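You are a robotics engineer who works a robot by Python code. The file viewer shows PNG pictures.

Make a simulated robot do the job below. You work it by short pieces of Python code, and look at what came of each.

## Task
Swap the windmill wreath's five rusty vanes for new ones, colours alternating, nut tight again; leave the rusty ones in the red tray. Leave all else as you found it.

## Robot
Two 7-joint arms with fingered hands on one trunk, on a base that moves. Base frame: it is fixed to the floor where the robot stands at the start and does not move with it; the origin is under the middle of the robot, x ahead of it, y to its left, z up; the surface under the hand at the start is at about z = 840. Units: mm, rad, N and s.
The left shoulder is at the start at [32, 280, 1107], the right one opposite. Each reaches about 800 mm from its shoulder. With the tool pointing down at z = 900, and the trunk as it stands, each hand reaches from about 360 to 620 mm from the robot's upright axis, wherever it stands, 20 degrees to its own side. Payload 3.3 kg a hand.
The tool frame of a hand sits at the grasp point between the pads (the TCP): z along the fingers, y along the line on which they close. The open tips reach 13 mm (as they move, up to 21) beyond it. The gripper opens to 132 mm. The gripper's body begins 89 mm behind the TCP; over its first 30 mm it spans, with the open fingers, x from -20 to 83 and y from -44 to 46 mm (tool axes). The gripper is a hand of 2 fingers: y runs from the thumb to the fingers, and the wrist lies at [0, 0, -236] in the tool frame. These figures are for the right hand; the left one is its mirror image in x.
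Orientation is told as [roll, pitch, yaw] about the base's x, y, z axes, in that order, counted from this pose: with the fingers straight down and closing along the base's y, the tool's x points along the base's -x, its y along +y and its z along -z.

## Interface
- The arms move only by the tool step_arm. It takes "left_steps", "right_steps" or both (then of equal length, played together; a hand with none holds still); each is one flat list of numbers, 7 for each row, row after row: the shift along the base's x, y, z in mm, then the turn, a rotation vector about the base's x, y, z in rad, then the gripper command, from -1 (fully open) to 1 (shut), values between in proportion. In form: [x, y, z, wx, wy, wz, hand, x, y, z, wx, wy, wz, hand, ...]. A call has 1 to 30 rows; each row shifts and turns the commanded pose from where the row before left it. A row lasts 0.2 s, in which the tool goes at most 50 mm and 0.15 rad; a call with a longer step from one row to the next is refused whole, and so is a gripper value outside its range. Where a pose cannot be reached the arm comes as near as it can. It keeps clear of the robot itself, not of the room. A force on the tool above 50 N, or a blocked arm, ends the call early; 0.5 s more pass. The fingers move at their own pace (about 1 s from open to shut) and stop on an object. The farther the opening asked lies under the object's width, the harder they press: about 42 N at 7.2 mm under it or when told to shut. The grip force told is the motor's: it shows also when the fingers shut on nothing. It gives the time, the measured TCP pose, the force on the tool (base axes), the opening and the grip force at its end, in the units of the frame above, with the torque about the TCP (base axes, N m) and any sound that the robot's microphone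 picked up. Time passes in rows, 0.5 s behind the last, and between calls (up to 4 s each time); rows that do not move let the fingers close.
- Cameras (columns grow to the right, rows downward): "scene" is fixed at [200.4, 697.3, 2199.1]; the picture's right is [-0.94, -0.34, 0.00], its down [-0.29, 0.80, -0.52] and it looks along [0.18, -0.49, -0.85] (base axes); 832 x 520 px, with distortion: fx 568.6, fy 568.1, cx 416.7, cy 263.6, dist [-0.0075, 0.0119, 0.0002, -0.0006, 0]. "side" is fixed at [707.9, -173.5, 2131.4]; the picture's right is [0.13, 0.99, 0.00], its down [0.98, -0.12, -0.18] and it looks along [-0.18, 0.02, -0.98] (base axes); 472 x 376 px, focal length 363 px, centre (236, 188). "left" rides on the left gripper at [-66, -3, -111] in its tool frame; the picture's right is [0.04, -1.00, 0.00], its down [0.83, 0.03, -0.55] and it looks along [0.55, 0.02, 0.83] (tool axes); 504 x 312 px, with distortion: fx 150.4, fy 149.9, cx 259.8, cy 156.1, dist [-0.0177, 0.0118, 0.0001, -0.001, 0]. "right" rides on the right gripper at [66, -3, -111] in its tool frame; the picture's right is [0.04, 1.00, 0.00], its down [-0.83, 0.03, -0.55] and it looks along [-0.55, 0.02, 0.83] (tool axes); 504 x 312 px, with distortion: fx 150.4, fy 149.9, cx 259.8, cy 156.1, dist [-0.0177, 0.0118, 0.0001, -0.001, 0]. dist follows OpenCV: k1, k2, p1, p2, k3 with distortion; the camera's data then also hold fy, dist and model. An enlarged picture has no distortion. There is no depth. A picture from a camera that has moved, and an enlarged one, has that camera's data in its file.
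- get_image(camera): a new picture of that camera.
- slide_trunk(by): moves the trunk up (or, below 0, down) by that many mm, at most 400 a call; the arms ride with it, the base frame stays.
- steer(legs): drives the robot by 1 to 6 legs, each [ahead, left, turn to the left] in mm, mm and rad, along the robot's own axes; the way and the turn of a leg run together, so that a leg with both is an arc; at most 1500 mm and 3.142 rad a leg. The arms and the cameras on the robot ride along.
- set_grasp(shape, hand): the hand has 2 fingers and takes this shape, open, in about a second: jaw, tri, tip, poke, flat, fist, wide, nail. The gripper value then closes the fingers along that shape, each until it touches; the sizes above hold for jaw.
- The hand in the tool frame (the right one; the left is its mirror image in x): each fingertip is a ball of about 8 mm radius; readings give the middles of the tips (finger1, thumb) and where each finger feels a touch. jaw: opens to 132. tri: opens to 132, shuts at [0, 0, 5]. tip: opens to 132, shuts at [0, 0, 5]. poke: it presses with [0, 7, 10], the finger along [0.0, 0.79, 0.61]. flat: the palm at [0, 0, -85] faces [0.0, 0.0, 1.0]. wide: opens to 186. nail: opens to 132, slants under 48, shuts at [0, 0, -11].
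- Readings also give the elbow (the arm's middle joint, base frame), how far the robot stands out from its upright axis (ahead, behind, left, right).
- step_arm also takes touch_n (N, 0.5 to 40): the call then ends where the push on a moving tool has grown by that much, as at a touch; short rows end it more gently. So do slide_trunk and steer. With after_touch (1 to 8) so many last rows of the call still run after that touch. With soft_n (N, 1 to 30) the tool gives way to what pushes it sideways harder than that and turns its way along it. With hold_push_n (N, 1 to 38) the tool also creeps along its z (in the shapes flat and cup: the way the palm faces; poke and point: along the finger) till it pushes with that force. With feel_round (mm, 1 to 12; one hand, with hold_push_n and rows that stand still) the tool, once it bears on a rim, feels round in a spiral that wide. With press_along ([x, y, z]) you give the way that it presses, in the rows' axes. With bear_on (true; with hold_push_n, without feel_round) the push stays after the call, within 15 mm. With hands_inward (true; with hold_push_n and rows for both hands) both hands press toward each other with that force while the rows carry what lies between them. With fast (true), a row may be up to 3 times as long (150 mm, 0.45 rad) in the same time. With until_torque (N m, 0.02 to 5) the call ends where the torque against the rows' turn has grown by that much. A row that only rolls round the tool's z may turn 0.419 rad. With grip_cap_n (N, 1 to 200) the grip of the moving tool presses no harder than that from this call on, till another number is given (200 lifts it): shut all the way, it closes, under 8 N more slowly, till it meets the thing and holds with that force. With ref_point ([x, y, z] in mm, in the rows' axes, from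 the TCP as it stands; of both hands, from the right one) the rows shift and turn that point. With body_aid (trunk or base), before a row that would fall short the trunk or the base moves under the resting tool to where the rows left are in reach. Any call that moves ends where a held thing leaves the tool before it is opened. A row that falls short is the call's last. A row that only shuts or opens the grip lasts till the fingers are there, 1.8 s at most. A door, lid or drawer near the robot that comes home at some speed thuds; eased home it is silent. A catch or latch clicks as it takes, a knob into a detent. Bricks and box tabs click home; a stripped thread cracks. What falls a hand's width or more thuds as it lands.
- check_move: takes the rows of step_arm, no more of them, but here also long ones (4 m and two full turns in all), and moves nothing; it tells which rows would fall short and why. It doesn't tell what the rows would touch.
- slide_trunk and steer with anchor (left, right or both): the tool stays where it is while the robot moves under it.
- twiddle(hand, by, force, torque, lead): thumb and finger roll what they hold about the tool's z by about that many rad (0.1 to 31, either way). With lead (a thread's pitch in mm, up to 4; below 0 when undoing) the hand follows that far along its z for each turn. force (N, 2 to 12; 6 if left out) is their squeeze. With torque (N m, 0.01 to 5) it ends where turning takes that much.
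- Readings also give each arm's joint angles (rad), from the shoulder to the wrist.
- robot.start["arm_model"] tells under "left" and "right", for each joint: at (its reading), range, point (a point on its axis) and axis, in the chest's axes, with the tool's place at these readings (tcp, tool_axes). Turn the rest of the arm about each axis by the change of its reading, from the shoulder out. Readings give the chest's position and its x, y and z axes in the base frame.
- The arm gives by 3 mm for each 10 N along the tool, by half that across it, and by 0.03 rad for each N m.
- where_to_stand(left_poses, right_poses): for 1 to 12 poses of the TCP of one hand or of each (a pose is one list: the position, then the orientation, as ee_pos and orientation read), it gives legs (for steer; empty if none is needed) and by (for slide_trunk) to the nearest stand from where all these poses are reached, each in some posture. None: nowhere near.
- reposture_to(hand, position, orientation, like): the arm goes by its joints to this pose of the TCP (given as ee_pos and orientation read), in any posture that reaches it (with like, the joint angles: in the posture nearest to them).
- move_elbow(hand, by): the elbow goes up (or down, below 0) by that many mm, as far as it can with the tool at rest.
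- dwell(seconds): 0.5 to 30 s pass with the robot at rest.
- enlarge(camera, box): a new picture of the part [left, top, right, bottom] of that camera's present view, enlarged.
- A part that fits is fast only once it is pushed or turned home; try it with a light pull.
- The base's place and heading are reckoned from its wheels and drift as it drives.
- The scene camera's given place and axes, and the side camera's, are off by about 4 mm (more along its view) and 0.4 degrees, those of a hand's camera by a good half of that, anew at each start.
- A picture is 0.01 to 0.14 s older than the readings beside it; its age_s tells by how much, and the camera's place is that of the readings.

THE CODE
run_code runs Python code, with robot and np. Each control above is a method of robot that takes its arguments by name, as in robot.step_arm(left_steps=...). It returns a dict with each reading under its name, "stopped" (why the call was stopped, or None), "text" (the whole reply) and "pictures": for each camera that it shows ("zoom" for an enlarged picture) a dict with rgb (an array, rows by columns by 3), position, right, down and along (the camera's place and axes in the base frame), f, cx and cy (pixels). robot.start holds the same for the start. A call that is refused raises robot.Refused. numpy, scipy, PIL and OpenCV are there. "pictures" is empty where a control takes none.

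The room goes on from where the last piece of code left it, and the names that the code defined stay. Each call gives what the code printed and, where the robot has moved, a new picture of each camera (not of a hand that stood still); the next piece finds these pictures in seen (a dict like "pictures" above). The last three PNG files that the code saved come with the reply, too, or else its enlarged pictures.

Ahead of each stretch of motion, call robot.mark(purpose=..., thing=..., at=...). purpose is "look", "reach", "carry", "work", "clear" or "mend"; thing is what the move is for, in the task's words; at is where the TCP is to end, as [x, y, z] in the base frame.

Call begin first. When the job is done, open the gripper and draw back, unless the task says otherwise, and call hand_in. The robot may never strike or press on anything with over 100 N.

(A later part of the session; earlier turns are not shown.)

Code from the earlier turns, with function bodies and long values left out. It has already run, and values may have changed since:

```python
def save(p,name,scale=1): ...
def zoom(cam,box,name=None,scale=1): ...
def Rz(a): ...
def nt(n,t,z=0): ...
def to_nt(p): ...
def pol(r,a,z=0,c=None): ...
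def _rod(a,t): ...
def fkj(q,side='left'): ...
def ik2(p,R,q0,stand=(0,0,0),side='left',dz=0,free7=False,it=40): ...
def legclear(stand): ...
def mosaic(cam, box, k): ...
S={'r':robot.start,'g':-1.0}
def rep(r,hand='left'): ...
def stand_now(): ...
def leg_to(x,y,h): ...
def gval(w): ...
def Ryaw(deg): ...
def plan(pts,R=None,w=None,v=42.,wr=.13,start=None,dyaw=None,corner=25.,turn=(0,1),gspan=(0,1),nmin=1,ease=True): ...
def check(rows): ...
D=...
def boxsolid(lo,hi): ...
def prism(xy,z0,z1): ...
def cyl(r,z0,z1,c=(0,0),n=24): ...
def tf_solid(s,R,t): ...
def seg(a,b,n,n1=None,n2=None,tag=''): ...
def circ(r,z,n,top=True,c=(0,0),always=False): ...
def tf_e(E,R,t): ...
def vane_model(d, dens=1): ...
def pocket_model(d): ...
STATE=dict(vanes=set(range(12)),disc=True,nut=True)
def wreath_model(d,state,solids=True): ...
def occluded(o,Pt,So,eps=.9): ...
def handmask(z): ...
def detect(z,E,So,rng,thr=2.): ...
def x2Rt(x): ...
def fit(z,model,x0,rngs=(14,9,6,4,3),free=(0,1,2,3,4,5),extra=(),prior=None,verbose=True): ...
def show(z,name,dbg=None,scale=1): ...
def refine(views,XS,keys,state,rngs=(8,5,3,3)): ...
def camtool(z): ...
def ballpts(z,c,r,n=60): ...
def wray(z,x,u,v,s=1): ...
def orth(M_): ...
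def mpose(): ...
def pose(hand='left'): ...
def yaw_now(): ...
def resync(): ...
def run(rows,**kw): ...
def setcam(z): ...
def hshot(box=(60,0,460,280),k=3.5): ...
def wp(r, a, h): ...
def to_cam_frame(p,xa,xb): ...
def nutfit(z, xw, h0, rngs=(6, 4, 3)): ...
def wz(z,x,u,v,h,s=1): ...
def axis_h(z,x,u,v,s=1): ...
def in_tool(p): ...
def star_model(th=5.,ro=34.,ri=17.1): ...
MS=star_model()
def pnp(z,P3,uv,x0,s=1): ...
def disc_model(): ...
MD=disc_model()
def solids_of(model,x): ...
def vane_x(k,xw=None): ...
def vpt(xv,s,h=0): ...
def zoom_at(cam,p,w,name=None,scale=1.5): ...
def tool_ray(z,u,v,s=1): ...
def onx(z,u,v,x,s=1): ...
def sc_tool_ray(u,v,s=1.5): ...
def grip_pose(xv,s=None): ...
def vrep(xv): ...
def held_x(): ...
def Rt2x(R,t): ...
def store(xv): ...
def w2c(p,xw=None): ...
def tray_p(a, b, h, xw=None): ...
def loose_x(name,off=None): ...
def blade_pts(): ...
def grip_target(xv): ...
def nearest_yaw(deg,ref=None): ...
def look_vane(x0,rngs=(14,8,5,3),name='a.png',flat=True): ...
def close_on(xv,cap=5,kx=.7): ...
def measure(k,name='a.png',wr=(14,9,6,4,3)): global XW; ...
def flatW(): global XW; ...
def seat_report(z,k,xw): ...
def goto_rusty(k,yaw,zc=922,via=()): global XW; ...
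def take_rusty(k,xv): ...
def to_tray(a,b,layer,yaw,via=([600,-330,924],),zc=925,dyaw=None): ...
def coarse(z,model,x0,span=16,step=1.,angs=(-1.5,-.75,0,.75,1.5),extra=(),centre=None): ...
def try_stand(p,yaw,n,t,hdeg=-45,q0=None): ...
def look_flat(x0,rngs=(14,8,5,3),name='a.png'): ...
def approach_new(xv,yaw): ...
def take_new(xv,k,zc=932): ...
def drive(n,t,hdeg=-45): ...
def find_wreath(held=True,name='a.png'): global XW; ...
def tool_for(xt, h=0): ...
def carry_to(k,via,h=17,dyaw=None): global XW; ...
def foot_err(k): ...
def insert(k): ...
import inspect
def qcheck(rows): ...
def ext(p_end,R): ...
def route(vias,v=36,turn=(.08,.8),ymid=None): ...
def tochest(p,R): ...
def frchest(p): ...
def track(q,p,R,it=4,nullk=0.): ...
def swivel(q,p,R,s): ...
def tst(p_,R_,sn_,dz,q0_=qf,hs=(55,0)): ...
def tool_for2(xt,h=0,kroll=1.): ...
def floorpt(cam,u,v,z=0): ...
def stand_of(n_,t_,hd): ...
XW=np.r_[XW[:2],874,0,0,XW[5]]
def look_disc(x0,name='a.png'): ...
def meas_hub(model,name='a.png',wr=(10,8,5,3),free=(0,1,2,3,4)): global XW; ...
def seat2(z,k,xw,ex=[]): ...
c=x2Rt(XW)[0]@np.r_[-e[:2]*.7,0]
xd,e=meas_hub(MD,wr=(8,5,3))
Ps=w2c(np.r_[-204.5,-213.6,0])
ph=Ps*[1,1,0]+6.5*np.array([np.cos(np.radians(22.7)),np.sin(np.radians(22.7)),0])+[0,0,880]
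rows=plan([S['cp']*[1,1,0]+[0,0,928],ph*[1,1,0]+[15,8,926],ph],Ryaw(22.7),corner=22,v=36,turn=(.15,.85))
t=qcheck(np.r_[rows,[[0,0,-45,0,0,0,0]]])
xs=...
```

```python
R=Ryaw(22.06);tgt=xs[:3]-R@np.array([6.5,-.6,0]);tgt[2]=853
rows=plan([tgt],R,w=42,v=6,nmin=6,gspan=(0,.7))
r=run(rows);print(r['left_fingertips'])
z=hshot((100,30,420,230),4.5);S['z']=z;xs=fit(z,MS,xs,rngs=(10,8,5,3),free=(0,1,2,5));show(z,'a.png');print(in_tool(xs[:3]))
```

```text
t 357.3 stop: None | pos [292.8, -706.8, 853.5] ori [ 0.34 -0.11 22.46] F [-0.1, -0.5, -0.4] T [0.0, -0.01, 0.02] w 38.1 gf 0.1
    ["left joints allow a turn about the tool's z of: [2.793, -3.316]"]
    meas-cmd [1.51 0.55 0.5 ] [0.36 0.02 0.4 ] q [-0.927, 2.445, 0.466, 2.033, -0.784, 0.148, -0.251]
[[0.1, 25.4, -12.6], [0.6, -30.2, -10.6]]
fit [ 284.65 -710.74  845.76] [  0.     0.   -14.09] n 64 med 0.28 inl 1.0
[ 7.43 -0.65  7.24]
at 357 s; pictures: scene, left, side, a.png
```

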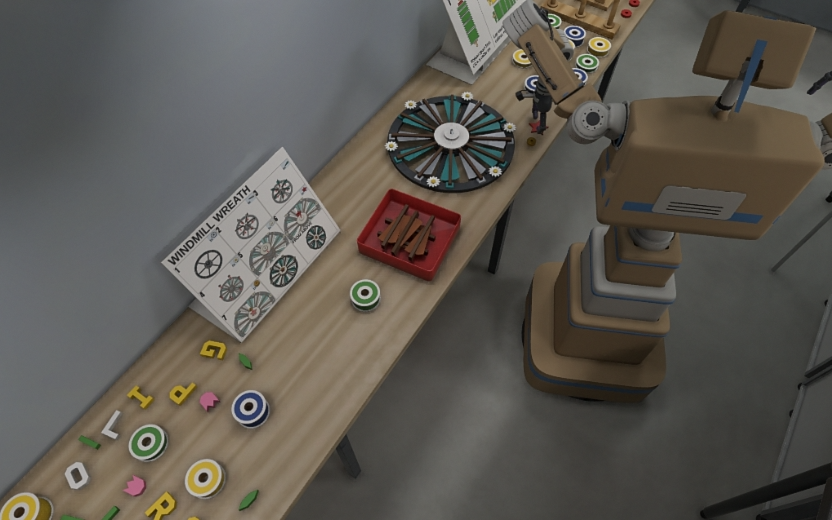

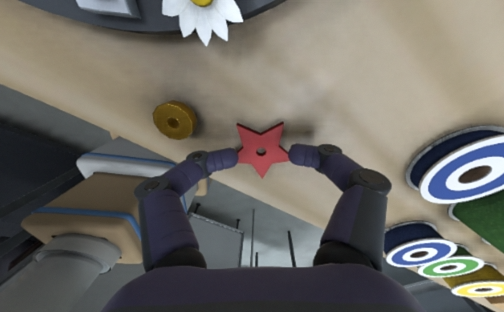

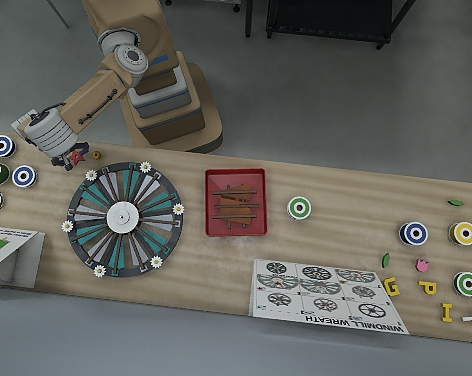

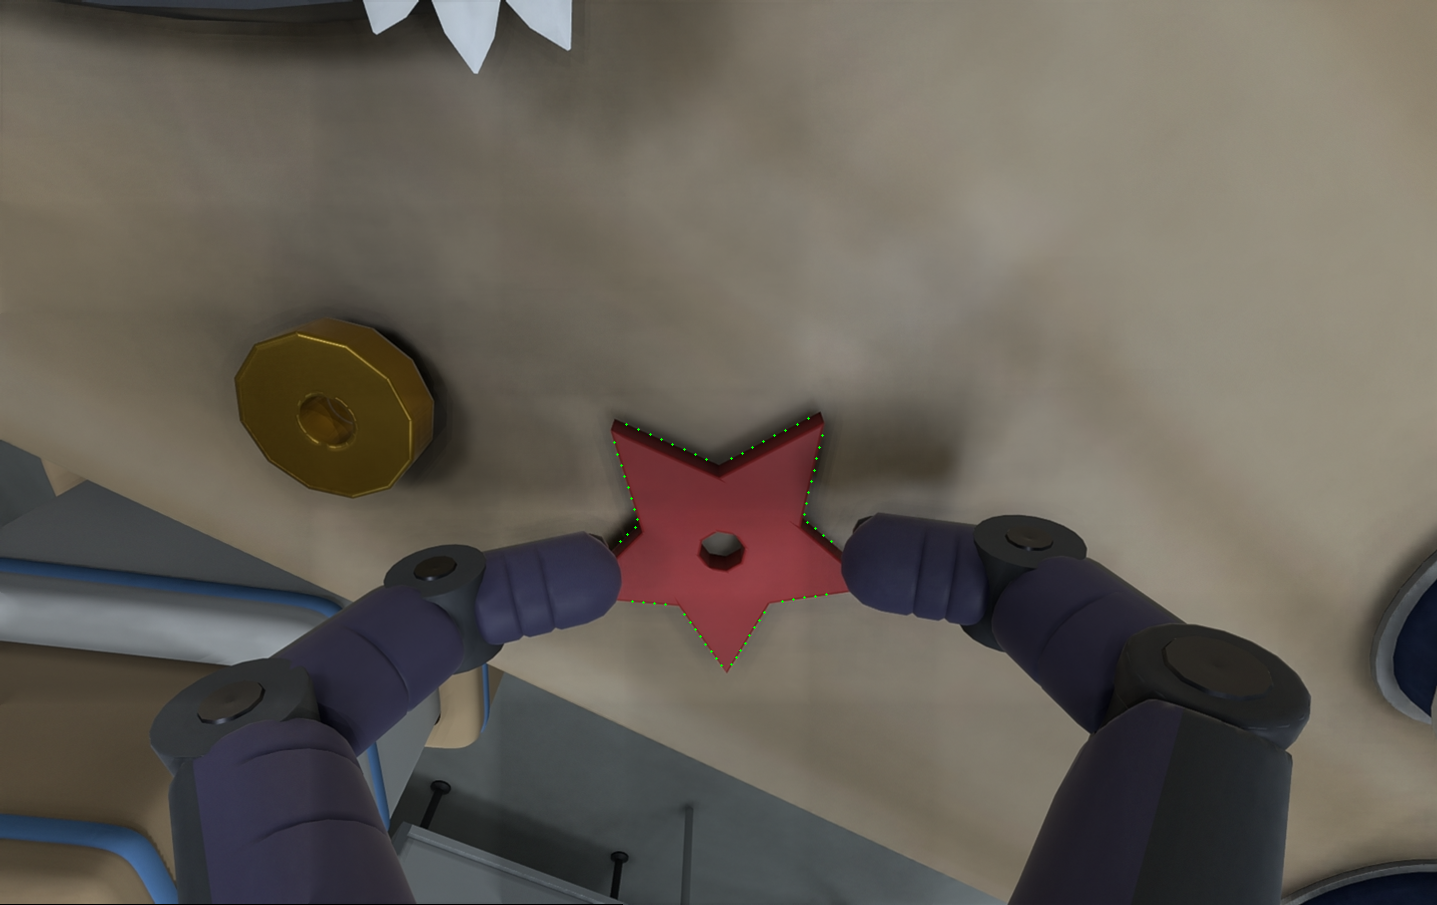

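```python
e=in_tool(xs[:3])-[8.2,-.6,0];e[2]=0;d=S['cR']@e;g=gval(43)
r=run([[d[0],d[1],-4,0,0,0,g],[0,0,-4,0,0,0,g],[0,0,-3,0,0,0,g]]+[[0,0,-2,0,0,0,g]]*4,touch_n=2.5);print(r['left_fingertips'])
z=hshot((100,30,420,230),4.5);S['z']=z;xs=fit(z,MS,xs,rngs=(10,8,5,3),free=(0,1,2,5));show(z,'a.png');print(in_tool(xs[:3]))
```

```text
t 359.4 stop: stopped in row 7 (left hand): the force on the tool changed by as much as was asked; the commanded pose now lies on the row's line, as far along as the tool got | pos [291.8, -707.4, 837.6] ori [ 0.4  -0.11 22.52] F [0.4, 0.3, 0.8] T [0.04, 0.04, -0.02] w 42.0 gf 0.0
    ['left_touch: [[1.4, 24.3, -3.2], -]', "left joints allow a turn about the tool's z of: [2.793, -3.316]", "stopped in row 7 (left hand): the force on the tool changed by as much as was asked; the commanded pose now lies on the row's line, as far along as the tool got"]
[[-0.5, 29.3, -10.8], [-0.1, -29.9, -11.9]]
fit [ 285.67 -711.53  847.72] [  0.     0.   -13.54] n 70 med 0.35 inl 1.0
[  7.23  -1.39 -10.14]
at 359 s; pictures: scene, left, side, a.png
```

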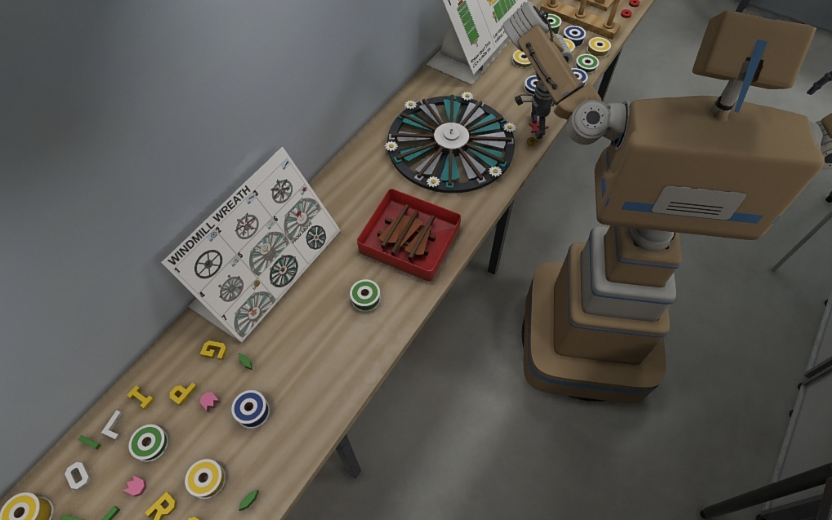

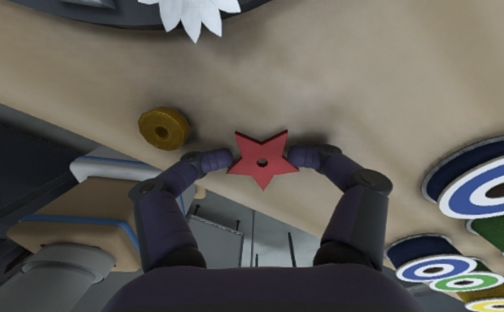

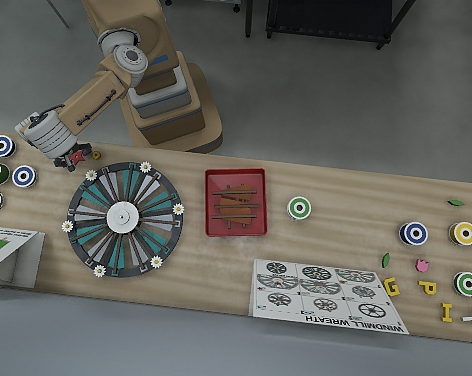

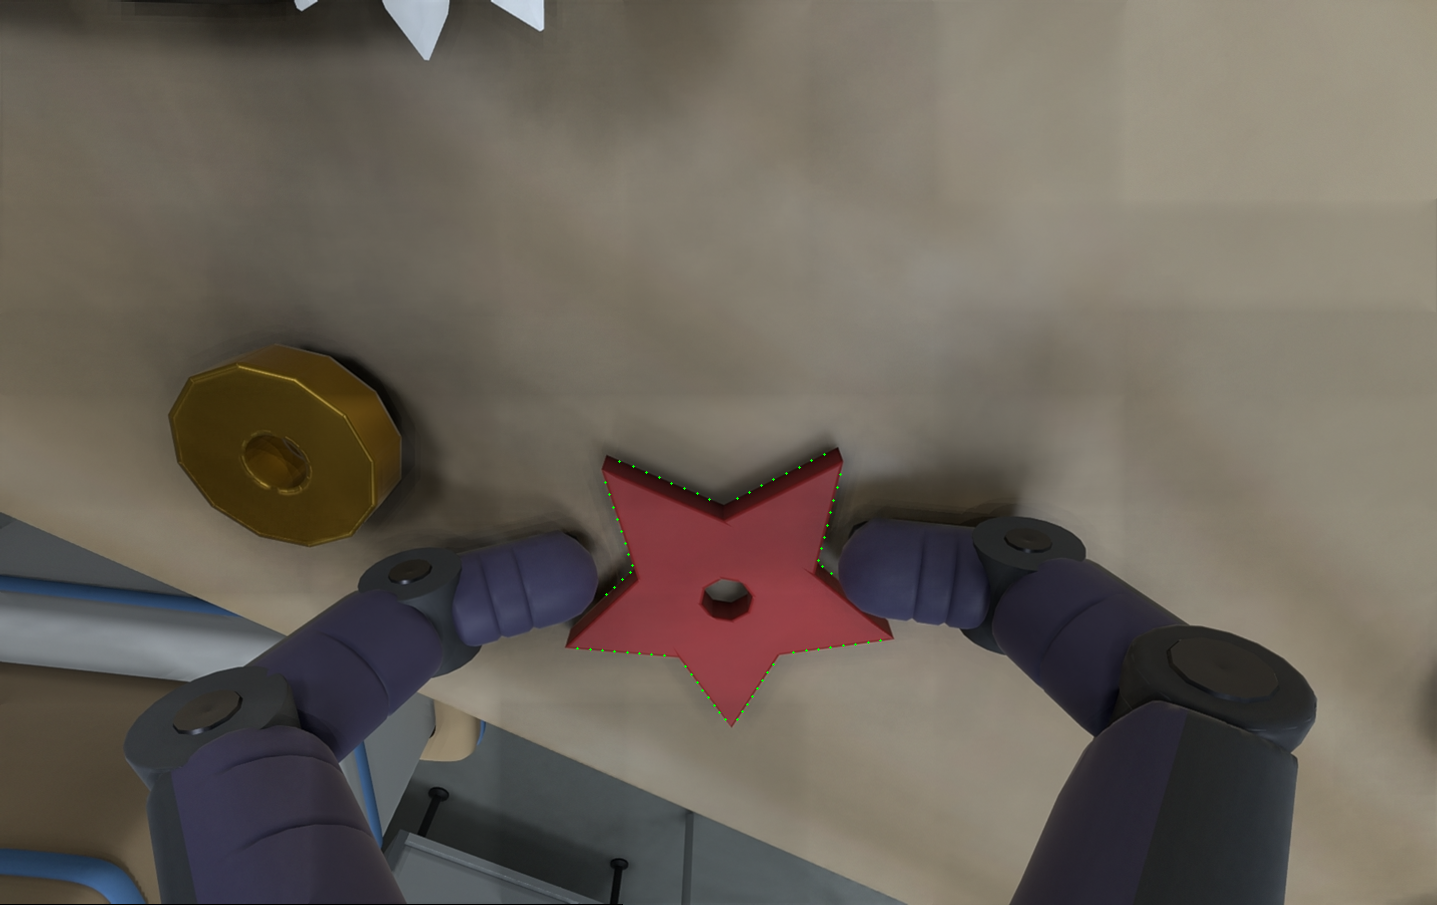

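```python
r=run([[0,0,0,0,0,0,1]],grip_cap_n=5,hold_push_n=3);print(r['left_fingertips'])
def look_star(x0,name='a.png'):
    z=hshot((100,30,420,230),4.5);S['z']=z
    x=fit(z,MS,x0,rngs=(10,8,5,3),free=(0,1,2,3,4,5));show(z,name);store(x)
    print('star in tool',in_tool(x[:3]),'axis in tool',np.degrees((S['cR'].T@x2Rt(x)[0][:,2])[:2]));return x
xs=look_star(xs)
if r['left_width']>24:
    robot.mark(purpose='carry',thing='star',at=[XW[0],XW[1],886])
    r=run([[0,0,4,0,0,0,1],[0,0,8,0,0,0,1],[0,0,8,0,0,0,1]]);xs=look_star(held_x())
```

```text
t 360.7 stop: None | pos [292.5, -706.8, 836.1] ori [ 0.34 -0.17 22.52] F [0.6, -0.2, 2.4] T [0.01, 0.02, 0.0] w 30.3 gf 3.0
    ['left_touch: [[1.0, 15.4, -7.7], [0.5, -19.5, -6.7]]', "left joints allow a turn about the tool's z of: [2.793, -3.316]"]
[[-0.4, 22.0, -10.9], [0.1, -24.0, -11.9]]
fit [ 284.98 -710.38  846.53] [ -0.1    0.36 -13.98] n 56 med 0.21 inl 1.0
star in tool [  8.29  -0.36 -10.45] axis in tool [-0.55  0.29]
t 361.8 stop: None | pos [291.9, -706.1, 854.0] ori [ 0.34 -0.17 22.52] F [0.2, -0.2, 0.3] T [0.0, -0.02, 0.02] w 28.6 gf 3.0
    ['left_touch: [[-1.8, 16.9, -3.1], [-1.0, -18.5, -3.9]]', "left joints allow a turn about the tool's z of: [2.793, -3.316]"]
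    meas-cmd [-0.6  0.7 -2.1] [0. 0. 0.] q [-0.923, 2.447, 0.464, 2.04, -0.782, 0.147, -0.244]
fit [ 284.42 -710.6   862.74] [ -1.5   -0.21 -13.73] n 56 med 0.15 inl 0.93
star in tool [ 8.9  -0.37 -6.67] axis in tool [-0.55  1.81]
at 362 s; pictures: scene, left, side, a.png
```

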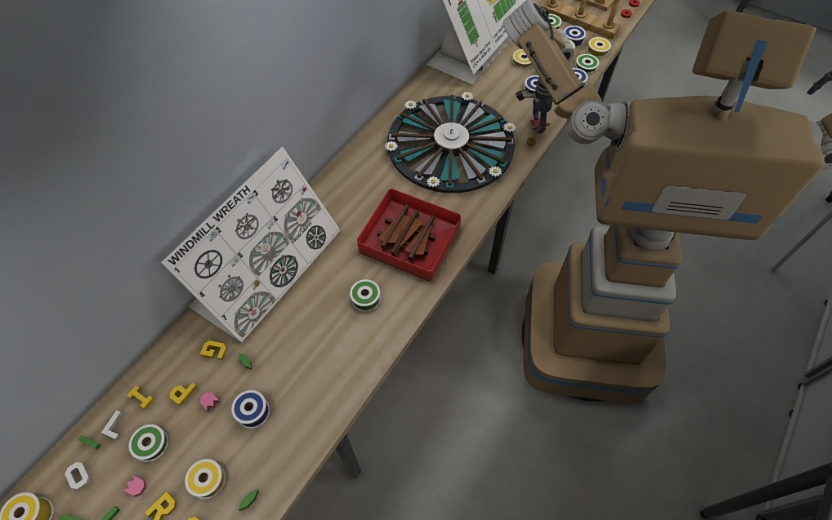

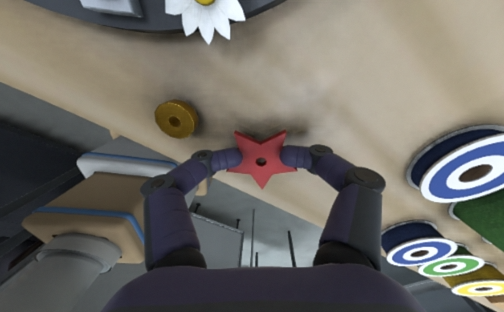

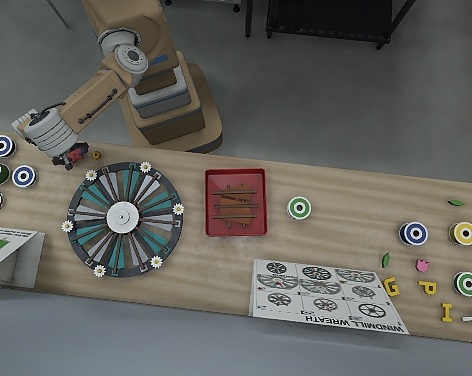

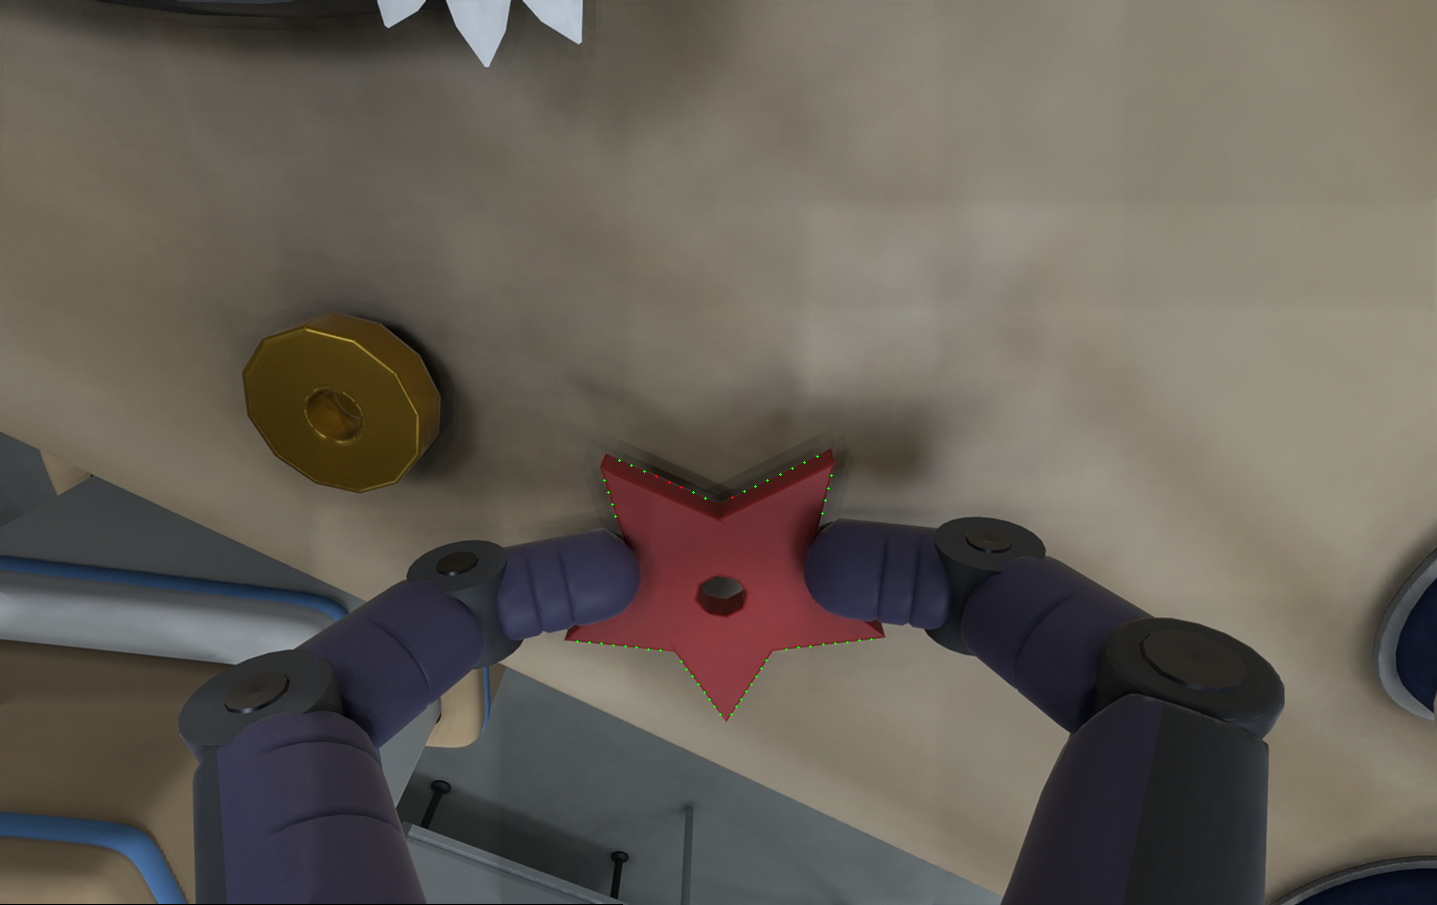

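```python
STATE['disc']=True;M=wreath_model(D,STATE)
flatW();hub=XW[:3]+[0,0,30.4+4+5.2]
pp=hub-S['cR']@S['vt']
rows=plan([S['cp']*[1,1,0]+[0,0,918],pp*[1,1,0]+[0,0,920],pp],corner=22,v=22)
t=qcheck(np.r_[rows,[[0,0,-22,0,0,0,1]]]);print(len(rows),t)
if 'every' in t:
    r=run(rows);xs,e=meas_hub(MS,free=(0,1,2,3,4,5));zz=zoom('left',[215,120,305,200],'b.png')
```

```text
18 every row is in reach
t 366.6 stop: None | pos [543.6, -549.6, 905.4] ori [ 0.11  0.06 22.23] F [-0.1, 0.1, -0.1] T [0.02, 0.03, 0.0] w 27.8 gf 4.9
    ['left_touch: [[-2.6, 17.7, -4.2], [-2.3, -18.2, -3.9]]', "left joints allow a turn about the tool's z of: [2.269, -4.363]"]
    meas-cmd [ 0.34 -1.65 -1.36] [-0.3   0.12 -0.29] q [-0.002, 1.932, -0.384, 1.574, -1.15, 0.361, -1.372]
fit [ 534.98 -550.07  874.97] [  0.33  -0.09 -13.33] n 824 med 0.28 inl 0.84
in tool [ 8.79 -0.28 -6.35] | off the bolt (wreath axes) [ 0.63 -1.21 38.12] tilt [-0.44  1.44] med 0.18
at 367 s; pictures: scene, left, side, a.png, b.png
```

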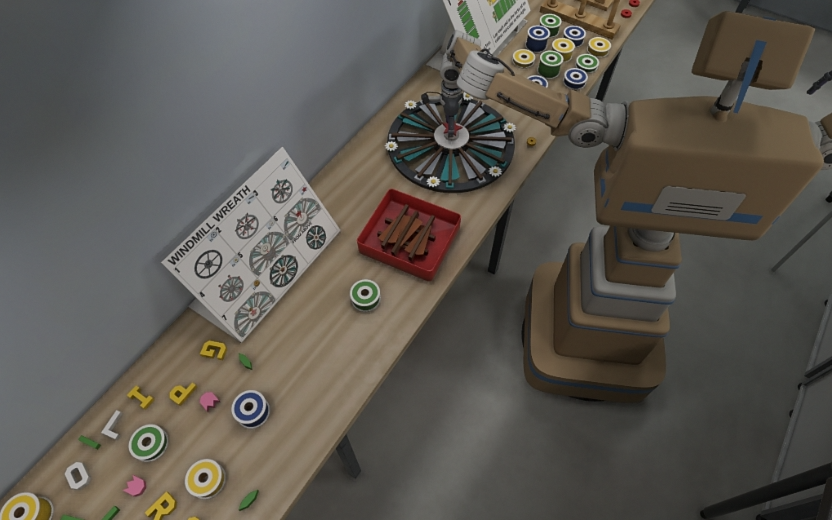

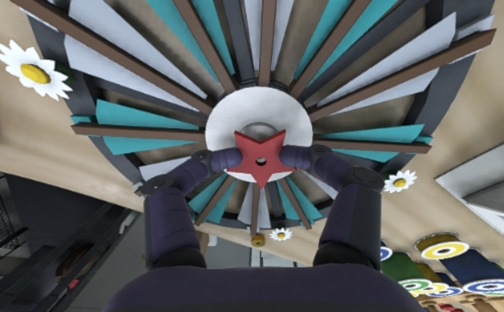

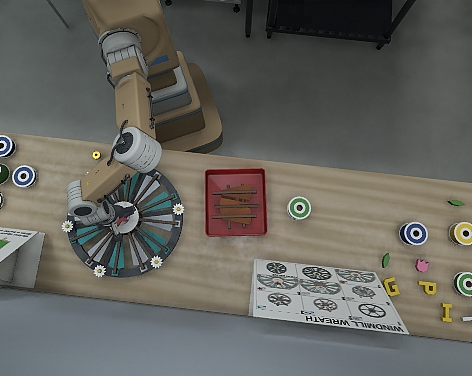

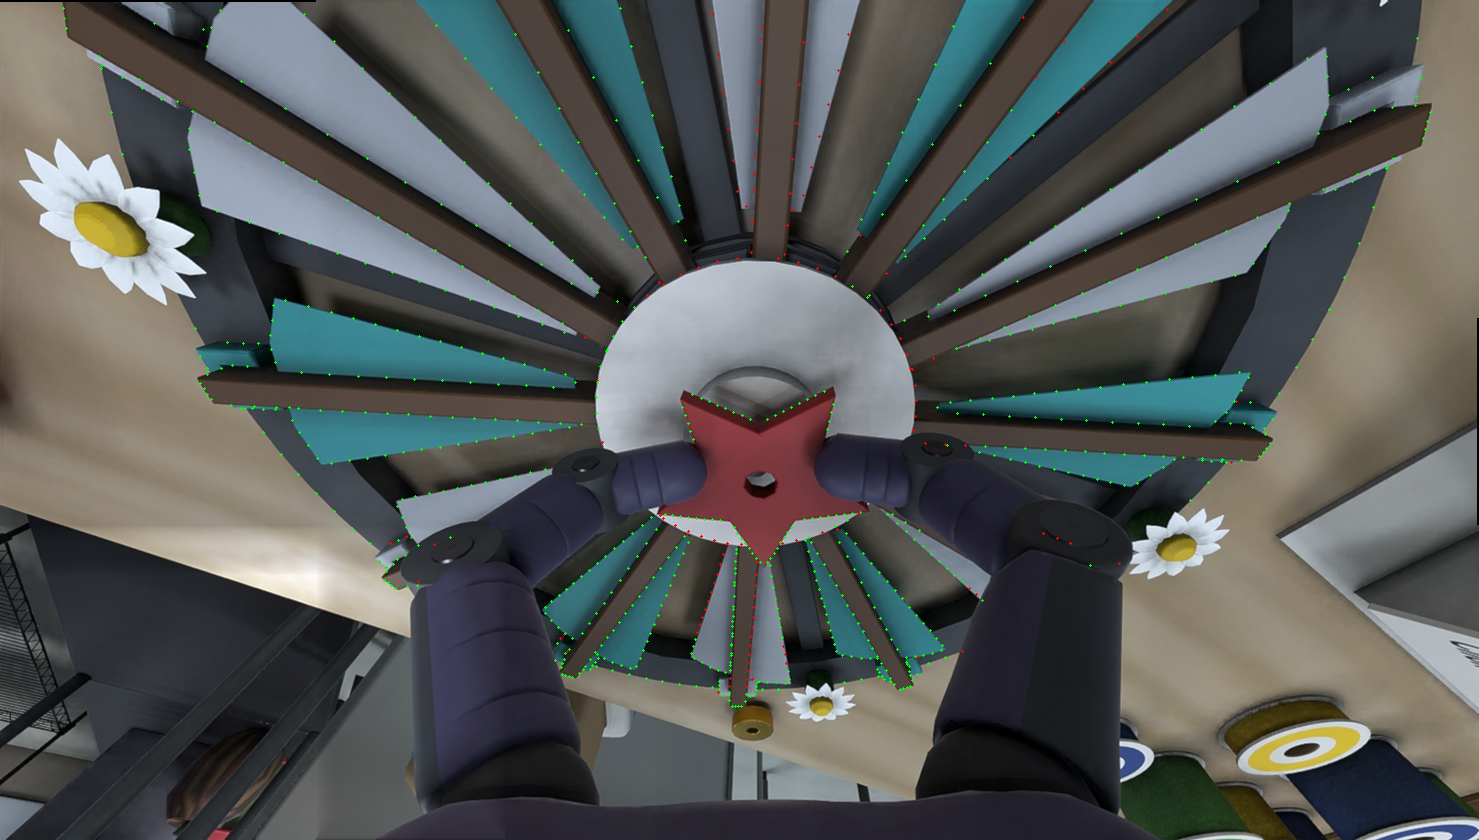

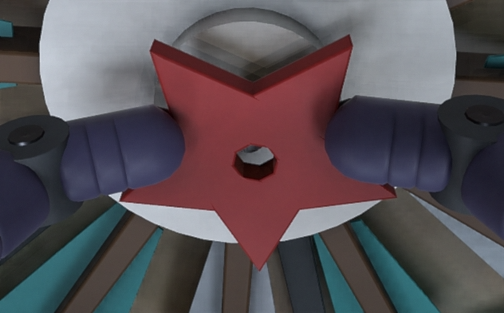

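```python
c=x2Rt(XW)[0]@np.r_[-e[:2],0]
r=run([[c[0],c[1],-1.2,0,0,0,1]]);xs,e=meas_hub(MS,free=(0,1,2,3,4,5),wr=(6,4,3));zz=zoom('left',[235,140,285,185],'b.png')
```

```text
t 367.2 stop: None | pos [544.0, -547.7, 906.4] ori [ 0.11  0.06 22.12] F [0.0, -0.5, -0.7] T [0.0, -0.01, 0.0] w 27.8 gf 5.3
    ['left_touch: [[-2.4, 17.5, -3.8], [-2.5, -18.4, -3.9]]', "left joints allow a turn about the tool's z of: [2.269, -4.363]"]
    meas-cmd [ 1.07 -1.08  0.84] [-0.3   0.12 -0.4 ] q [0.01, 1.93, -0.398, 1.581, -1.148, 0.356, -1.372]
fit [ 535.21 -550.15  875.09] [  0.34  -0.09 -13.3 ] n 799 med 0.29 inl 0.84
in tool [ 8.78 -0.32 -6.36] | off the bolt (wreath axes) [-0.22 -0.01 36.81] tilt [-0.55  1.49] med 0.17
at 367 s; pictures: scene, side, a.png, b.png
```

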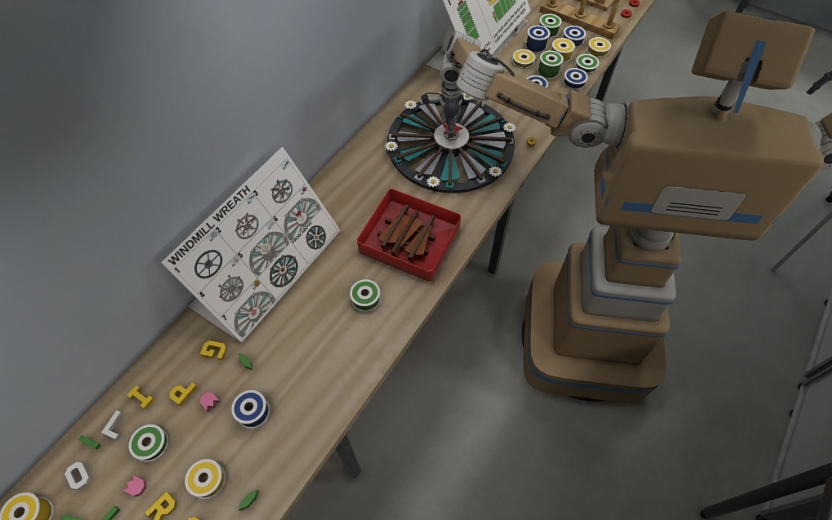

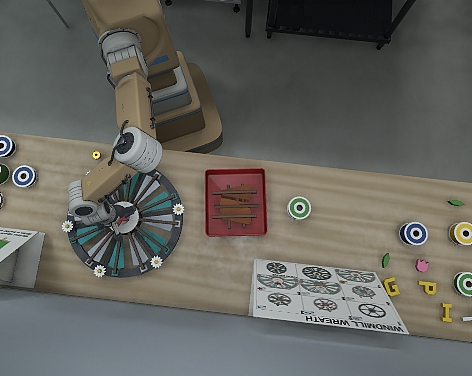

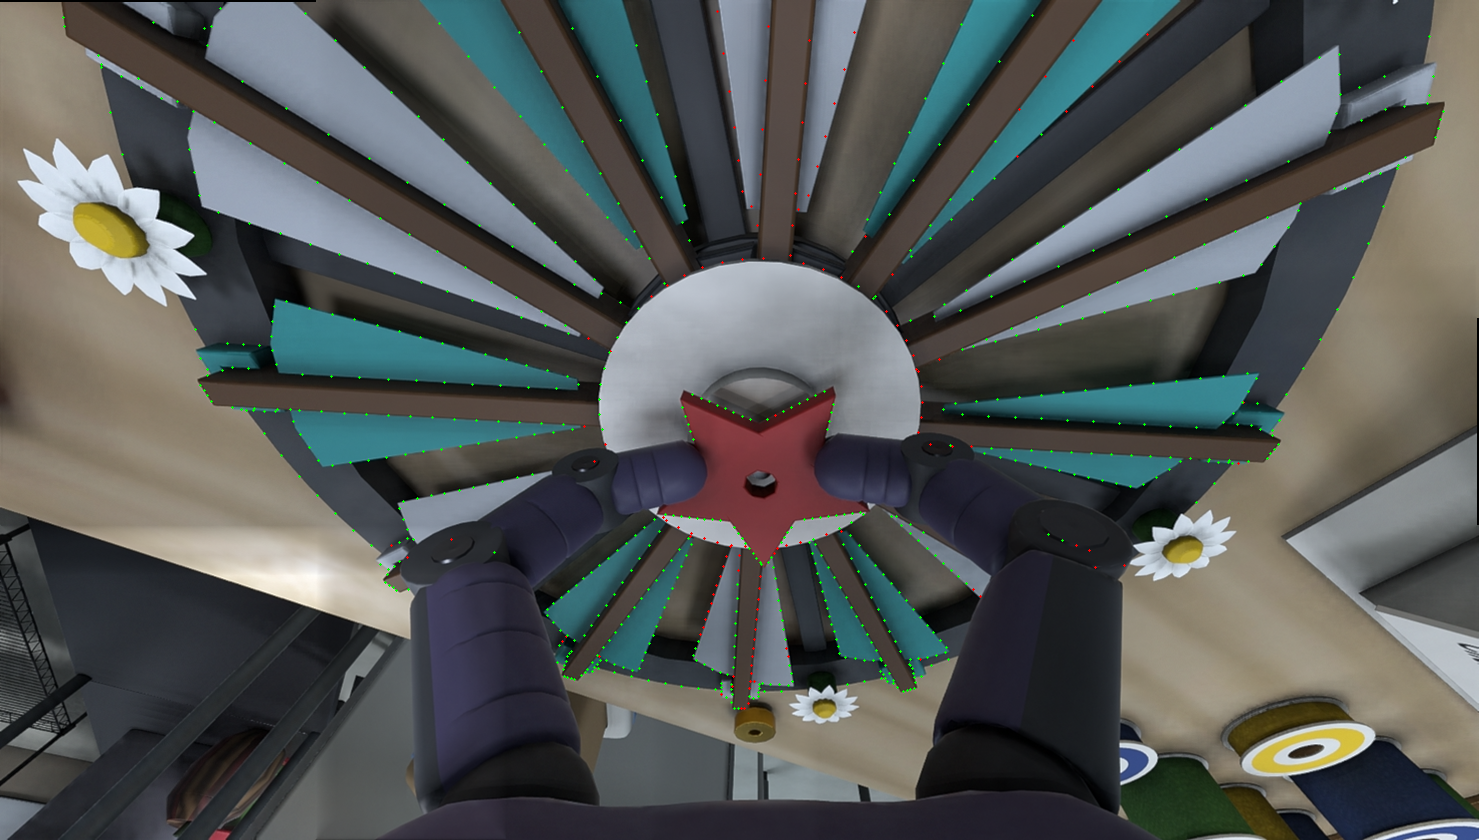

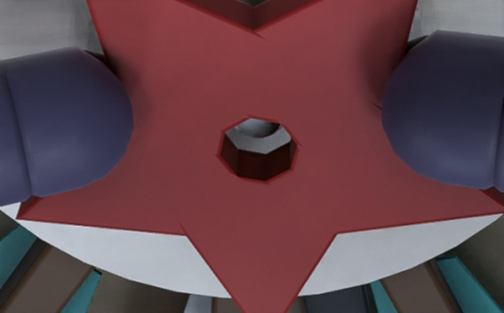

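```python
r=run([[0,0,-2,0,0,0,1]]*3,touch_n=2);xs,e=meas_hub(MS,free=(0,1,2,3,4,5),wr=(6,4,3))
tilt=np.degrees(np.linalg.norm(xs[3:5]))
if not r['stopped'] and tilt<3.5 and e[2]<33:
    h=e[2]-20.2+1.5;c=x2Rt(XW)[0]@np.r_[-e[:2]*.5,0]
    r=run([[c[0],c[1],-h/5,0,0,0,1]]+[[0,0,-h/5,0,0,0,1]]*4,touch_n=2);xs,e=meas_hub(MS,free=(0,1,2,3,4,5),wr=(8,5,3))
zz=zoom('left',[215,120,305,200],'b.png')
```

```text
t 368.2 stop: None | pos [542.4, -548.0, 899.2] ori [ 0.11  0.06 22.12] F [0.6, 0.0, -0.1] T [0.01, -0.03, 0.01] w 27.8 gf 4.9
    ['left_touch: [[-2.0, 17.2, -4.3], [-2.1, -17.2, -3.7]]', "left joints allow a turn about the tool's z of: [2.269, -4.363]"]
    meas-cmd [-0.53 -1.38 -0.36] [-0.3   0.12 -0.4 ] q [-0.005, 1.918, -0.393, 1.574, -1.14, 0.347, -1.374]
fit [ 534.58 -550.06  874.99] [  0.26  -0.11 -13.29] n 787 med 0.3 inl 0.84
in tool [ 8.93 -0.3  -6.23] | off the bolt (wreath axes) [ 0.3  -0.1  30.78] tilt [-0.59  1.27] med 0.17
t 370.1 stop: stopped in row 5 (left hand): the force on the tool changed by as much as was asked; the commanded pose now lies on the row's line, as far along as the tool got | pos [542.4, -548.3, 888.4] ori [ 0.23  0.06 22.23] F [0.1, -0.7, 0.6] T [0.03, 0.0, 0.0] w 27.9 gf 5.0
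    ['left_touch: [[-2.2, 17.0, -4.2], [-1.8, -17.9, -4.2]]', "left joints allow a turn about the tool's z of: [2.443, -4.363]", "stopped in row 5 (left hand): the force on the tool changed by as much as was asked; the commanded pose now lies on the row's line, as far along as the tool got"]
fit [ 534.11 -552.09  874.05] [  0.06   0.05 -13.61] n 756 med 0.32 inl 0.84
in tool [ 8.68 -0.46 -6.59] | off the bolt (wreath axes) [ 0.39  0.18 20.94] tilt [-0.21  1.03] med 0.19
at 370 s; pictures: scene, left, side, a.png, b.png
```

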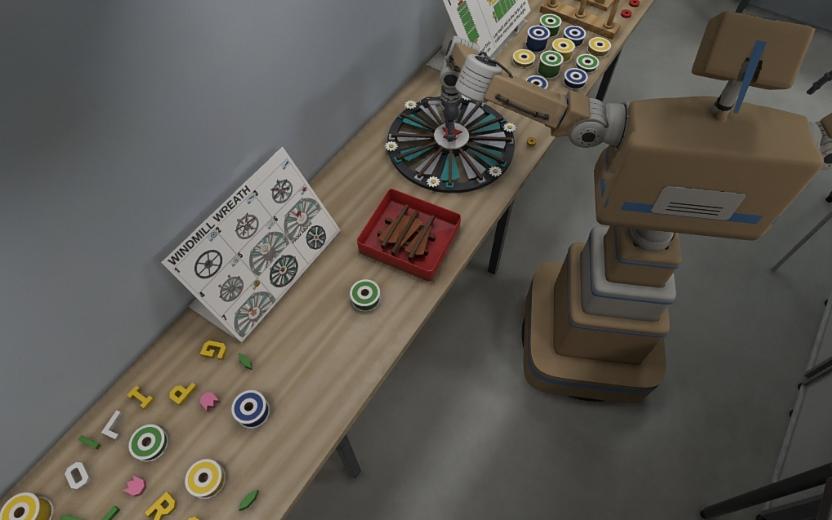

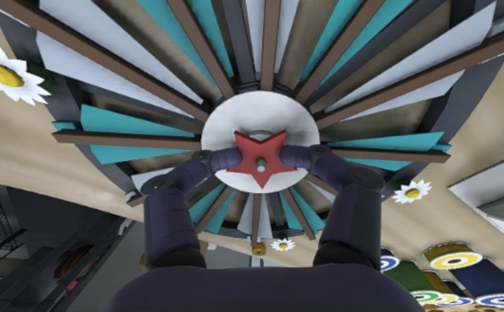

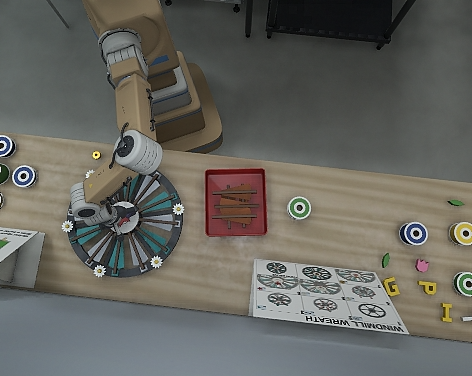

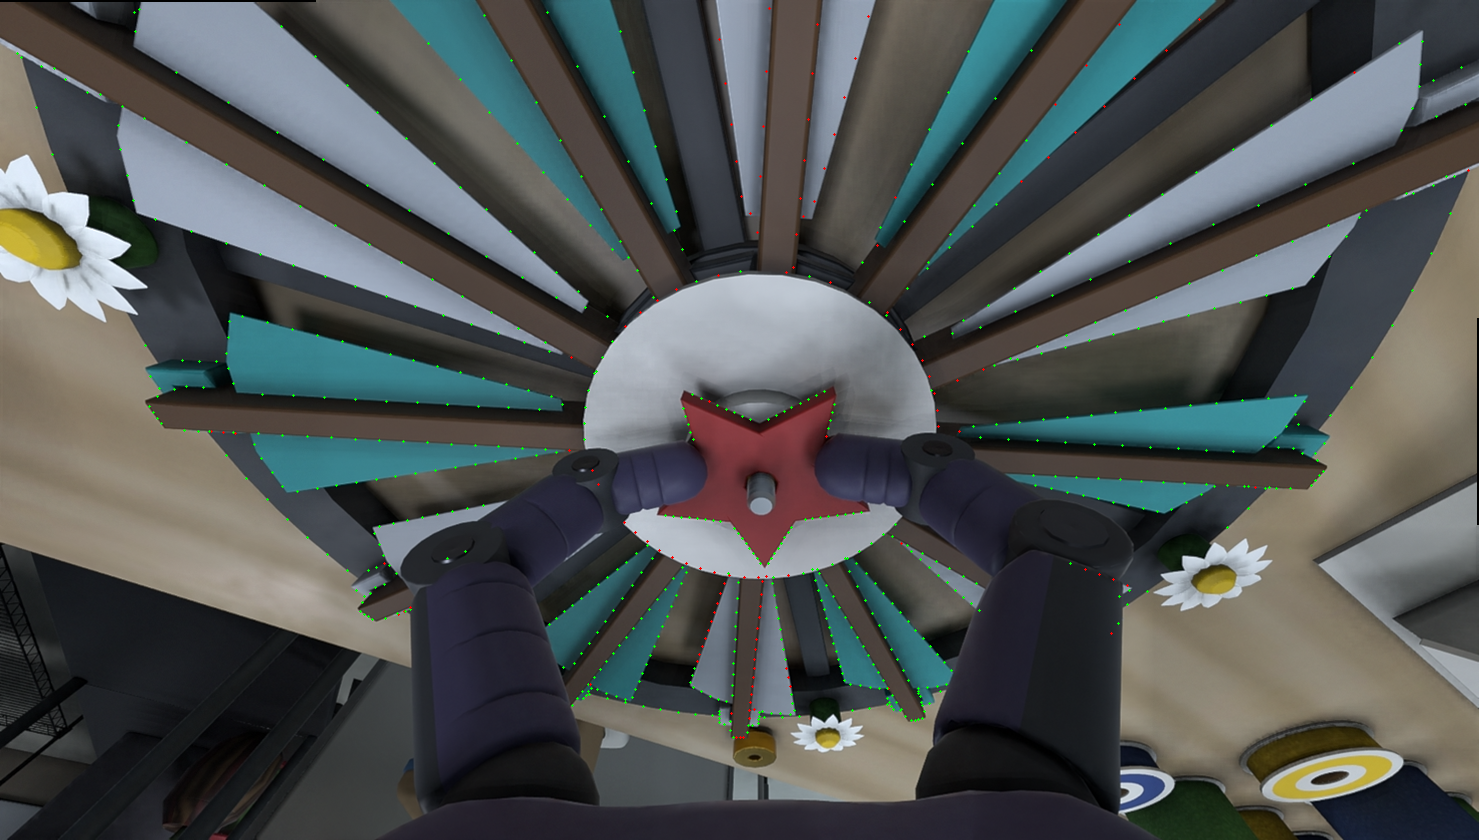

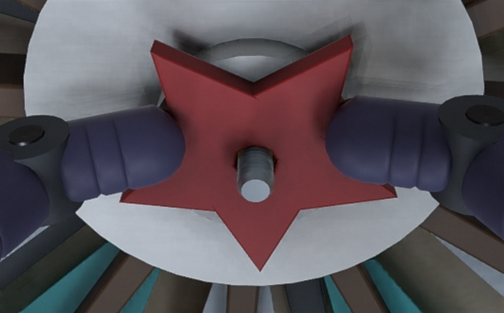

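```python
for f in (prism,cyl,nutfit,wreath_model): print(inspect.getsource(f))
flatW();XW[2]=874.
Pn=w2c(np.r_[-215.9,-138.3,0]);Pn[2]=856
robot.mark(purpose='clear',thing='star',at=(S['cp']*[1,1,0]+[0,0,920]).tolist())
run([[0,0,0,0,0,0,gval(44)]])
ph=Pn*[1,1,0]+[0,0,885]
rows=plan([S['cp']*[1,1,0]+[0,0,922],ph*[1,1,0]+[12,4,920],ph],Ryaw(22.2),corner=20,v=36)
t=qcheck(np.r_[rows,[[0,0,-35,0,0,0,0]]]);print(len(rows),t)
if 'every' in t:
    robot.mark(purpose='reach',thing='nut',at=(ph*[1,1,0]+[0,0,855]).tolist())
    r=run(rows)
    if not r['stopped']:
        r=rep(robot.set_grasp(shape='tip',hand='left'));S['g']=-1.
        z=hshot((160,40,360,200),6);S['z']=z;save(z['rgb'],'a.png') if False else show(z,'a.png',[])
```

```text
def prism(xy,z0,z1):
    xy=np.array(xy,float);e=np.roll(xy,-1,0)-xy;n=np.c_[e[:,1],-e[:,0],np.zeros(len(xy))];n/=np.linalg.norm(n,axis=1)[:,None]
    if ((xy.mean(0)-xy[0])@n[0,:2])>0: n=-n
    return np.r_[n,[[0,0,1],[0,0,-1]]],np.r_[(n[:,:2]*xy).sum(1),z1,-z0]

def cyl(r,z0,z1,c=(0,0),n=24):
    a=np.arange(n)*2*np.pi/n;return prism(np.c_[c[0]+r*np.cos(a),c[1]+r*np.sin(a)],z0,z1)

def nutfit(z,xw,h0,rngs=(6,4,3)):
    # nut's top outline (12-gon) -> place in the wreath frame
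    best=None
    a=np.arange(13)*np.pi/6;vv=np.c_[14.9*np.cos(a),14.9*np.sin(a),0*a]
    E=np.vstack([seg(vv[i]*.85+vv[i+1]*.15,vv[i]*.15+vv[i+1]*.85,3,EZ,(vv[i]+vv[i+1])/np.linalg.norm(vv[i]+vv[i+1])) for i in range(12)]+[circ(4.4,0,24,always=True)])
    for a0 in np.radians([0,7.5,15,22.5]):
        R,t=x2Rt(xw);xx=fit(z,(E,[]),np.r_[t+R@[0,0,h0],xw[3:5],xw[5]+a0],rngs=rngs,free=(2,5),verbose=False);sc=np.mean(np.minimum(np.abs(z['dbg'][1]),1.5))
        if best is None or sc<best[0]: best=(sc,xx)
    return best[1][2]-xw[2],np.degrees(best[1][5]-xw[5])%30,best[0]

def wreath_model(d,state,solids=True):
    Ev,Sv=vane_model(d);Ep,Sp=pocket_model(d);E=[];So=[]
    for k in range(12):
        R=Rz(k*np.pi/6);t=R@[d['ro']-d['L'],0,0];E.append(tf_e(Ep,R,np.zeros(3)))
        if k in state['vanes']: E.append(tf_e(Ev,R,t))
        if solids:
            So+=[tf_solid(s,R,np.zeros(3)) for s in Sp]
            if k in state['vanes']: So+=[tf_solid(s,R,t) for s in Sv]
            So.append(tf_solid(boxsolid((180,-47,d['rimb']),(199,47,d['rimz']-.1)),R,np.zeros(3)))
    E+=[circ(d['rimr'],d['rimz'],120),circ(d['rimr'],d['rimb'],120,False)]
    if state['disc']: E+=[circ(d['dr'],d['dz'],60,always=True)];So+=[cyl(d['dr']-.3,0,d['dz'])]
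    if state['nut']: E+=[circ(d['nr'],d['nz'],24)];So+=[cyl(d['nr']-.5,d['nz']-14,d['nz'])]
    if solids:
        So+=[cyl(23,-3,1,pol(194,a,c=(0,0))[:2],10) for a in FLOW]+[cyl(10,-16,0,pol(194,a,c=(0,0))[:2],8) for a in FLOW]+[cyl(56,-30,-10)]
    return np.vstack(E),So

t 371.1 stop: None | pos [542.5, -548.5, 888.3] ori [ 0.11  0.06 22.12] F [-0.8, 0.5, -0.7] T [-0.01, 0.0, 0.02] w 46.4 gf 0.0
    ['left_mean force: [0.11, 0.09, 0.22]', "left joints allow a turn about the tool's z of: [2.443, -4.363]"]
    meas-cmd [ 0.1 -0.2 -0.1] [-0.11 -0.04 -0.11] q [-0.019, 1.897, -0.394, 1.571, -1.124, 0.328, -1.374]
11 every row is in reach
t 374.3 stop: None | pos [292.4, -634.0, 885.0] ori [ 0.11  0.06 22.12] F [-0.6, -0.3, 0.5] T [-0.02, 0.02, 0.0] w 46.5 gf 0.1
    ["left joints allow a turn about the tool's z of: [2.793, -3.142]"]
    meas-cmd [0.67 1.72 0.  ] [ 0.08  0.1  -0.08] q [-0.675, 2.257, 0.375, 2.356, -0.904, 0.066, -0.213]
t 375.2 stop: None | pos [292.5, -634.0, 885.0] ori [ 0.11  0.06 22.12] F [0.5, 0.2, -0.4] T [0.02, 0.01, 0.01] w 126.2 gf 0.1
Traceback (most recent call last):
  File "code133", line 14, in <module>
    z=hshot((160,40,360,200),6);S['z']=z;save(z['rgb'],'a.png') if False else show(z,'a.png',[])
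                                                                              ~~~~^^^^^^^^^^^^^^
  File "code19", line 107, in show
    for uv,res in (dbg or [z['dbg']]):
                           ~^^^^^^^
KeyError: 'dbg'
at 375 s; pictures: scene, left, side, 1860_zoom.png, 1861_zoom.png, 1862_zoom.png
```

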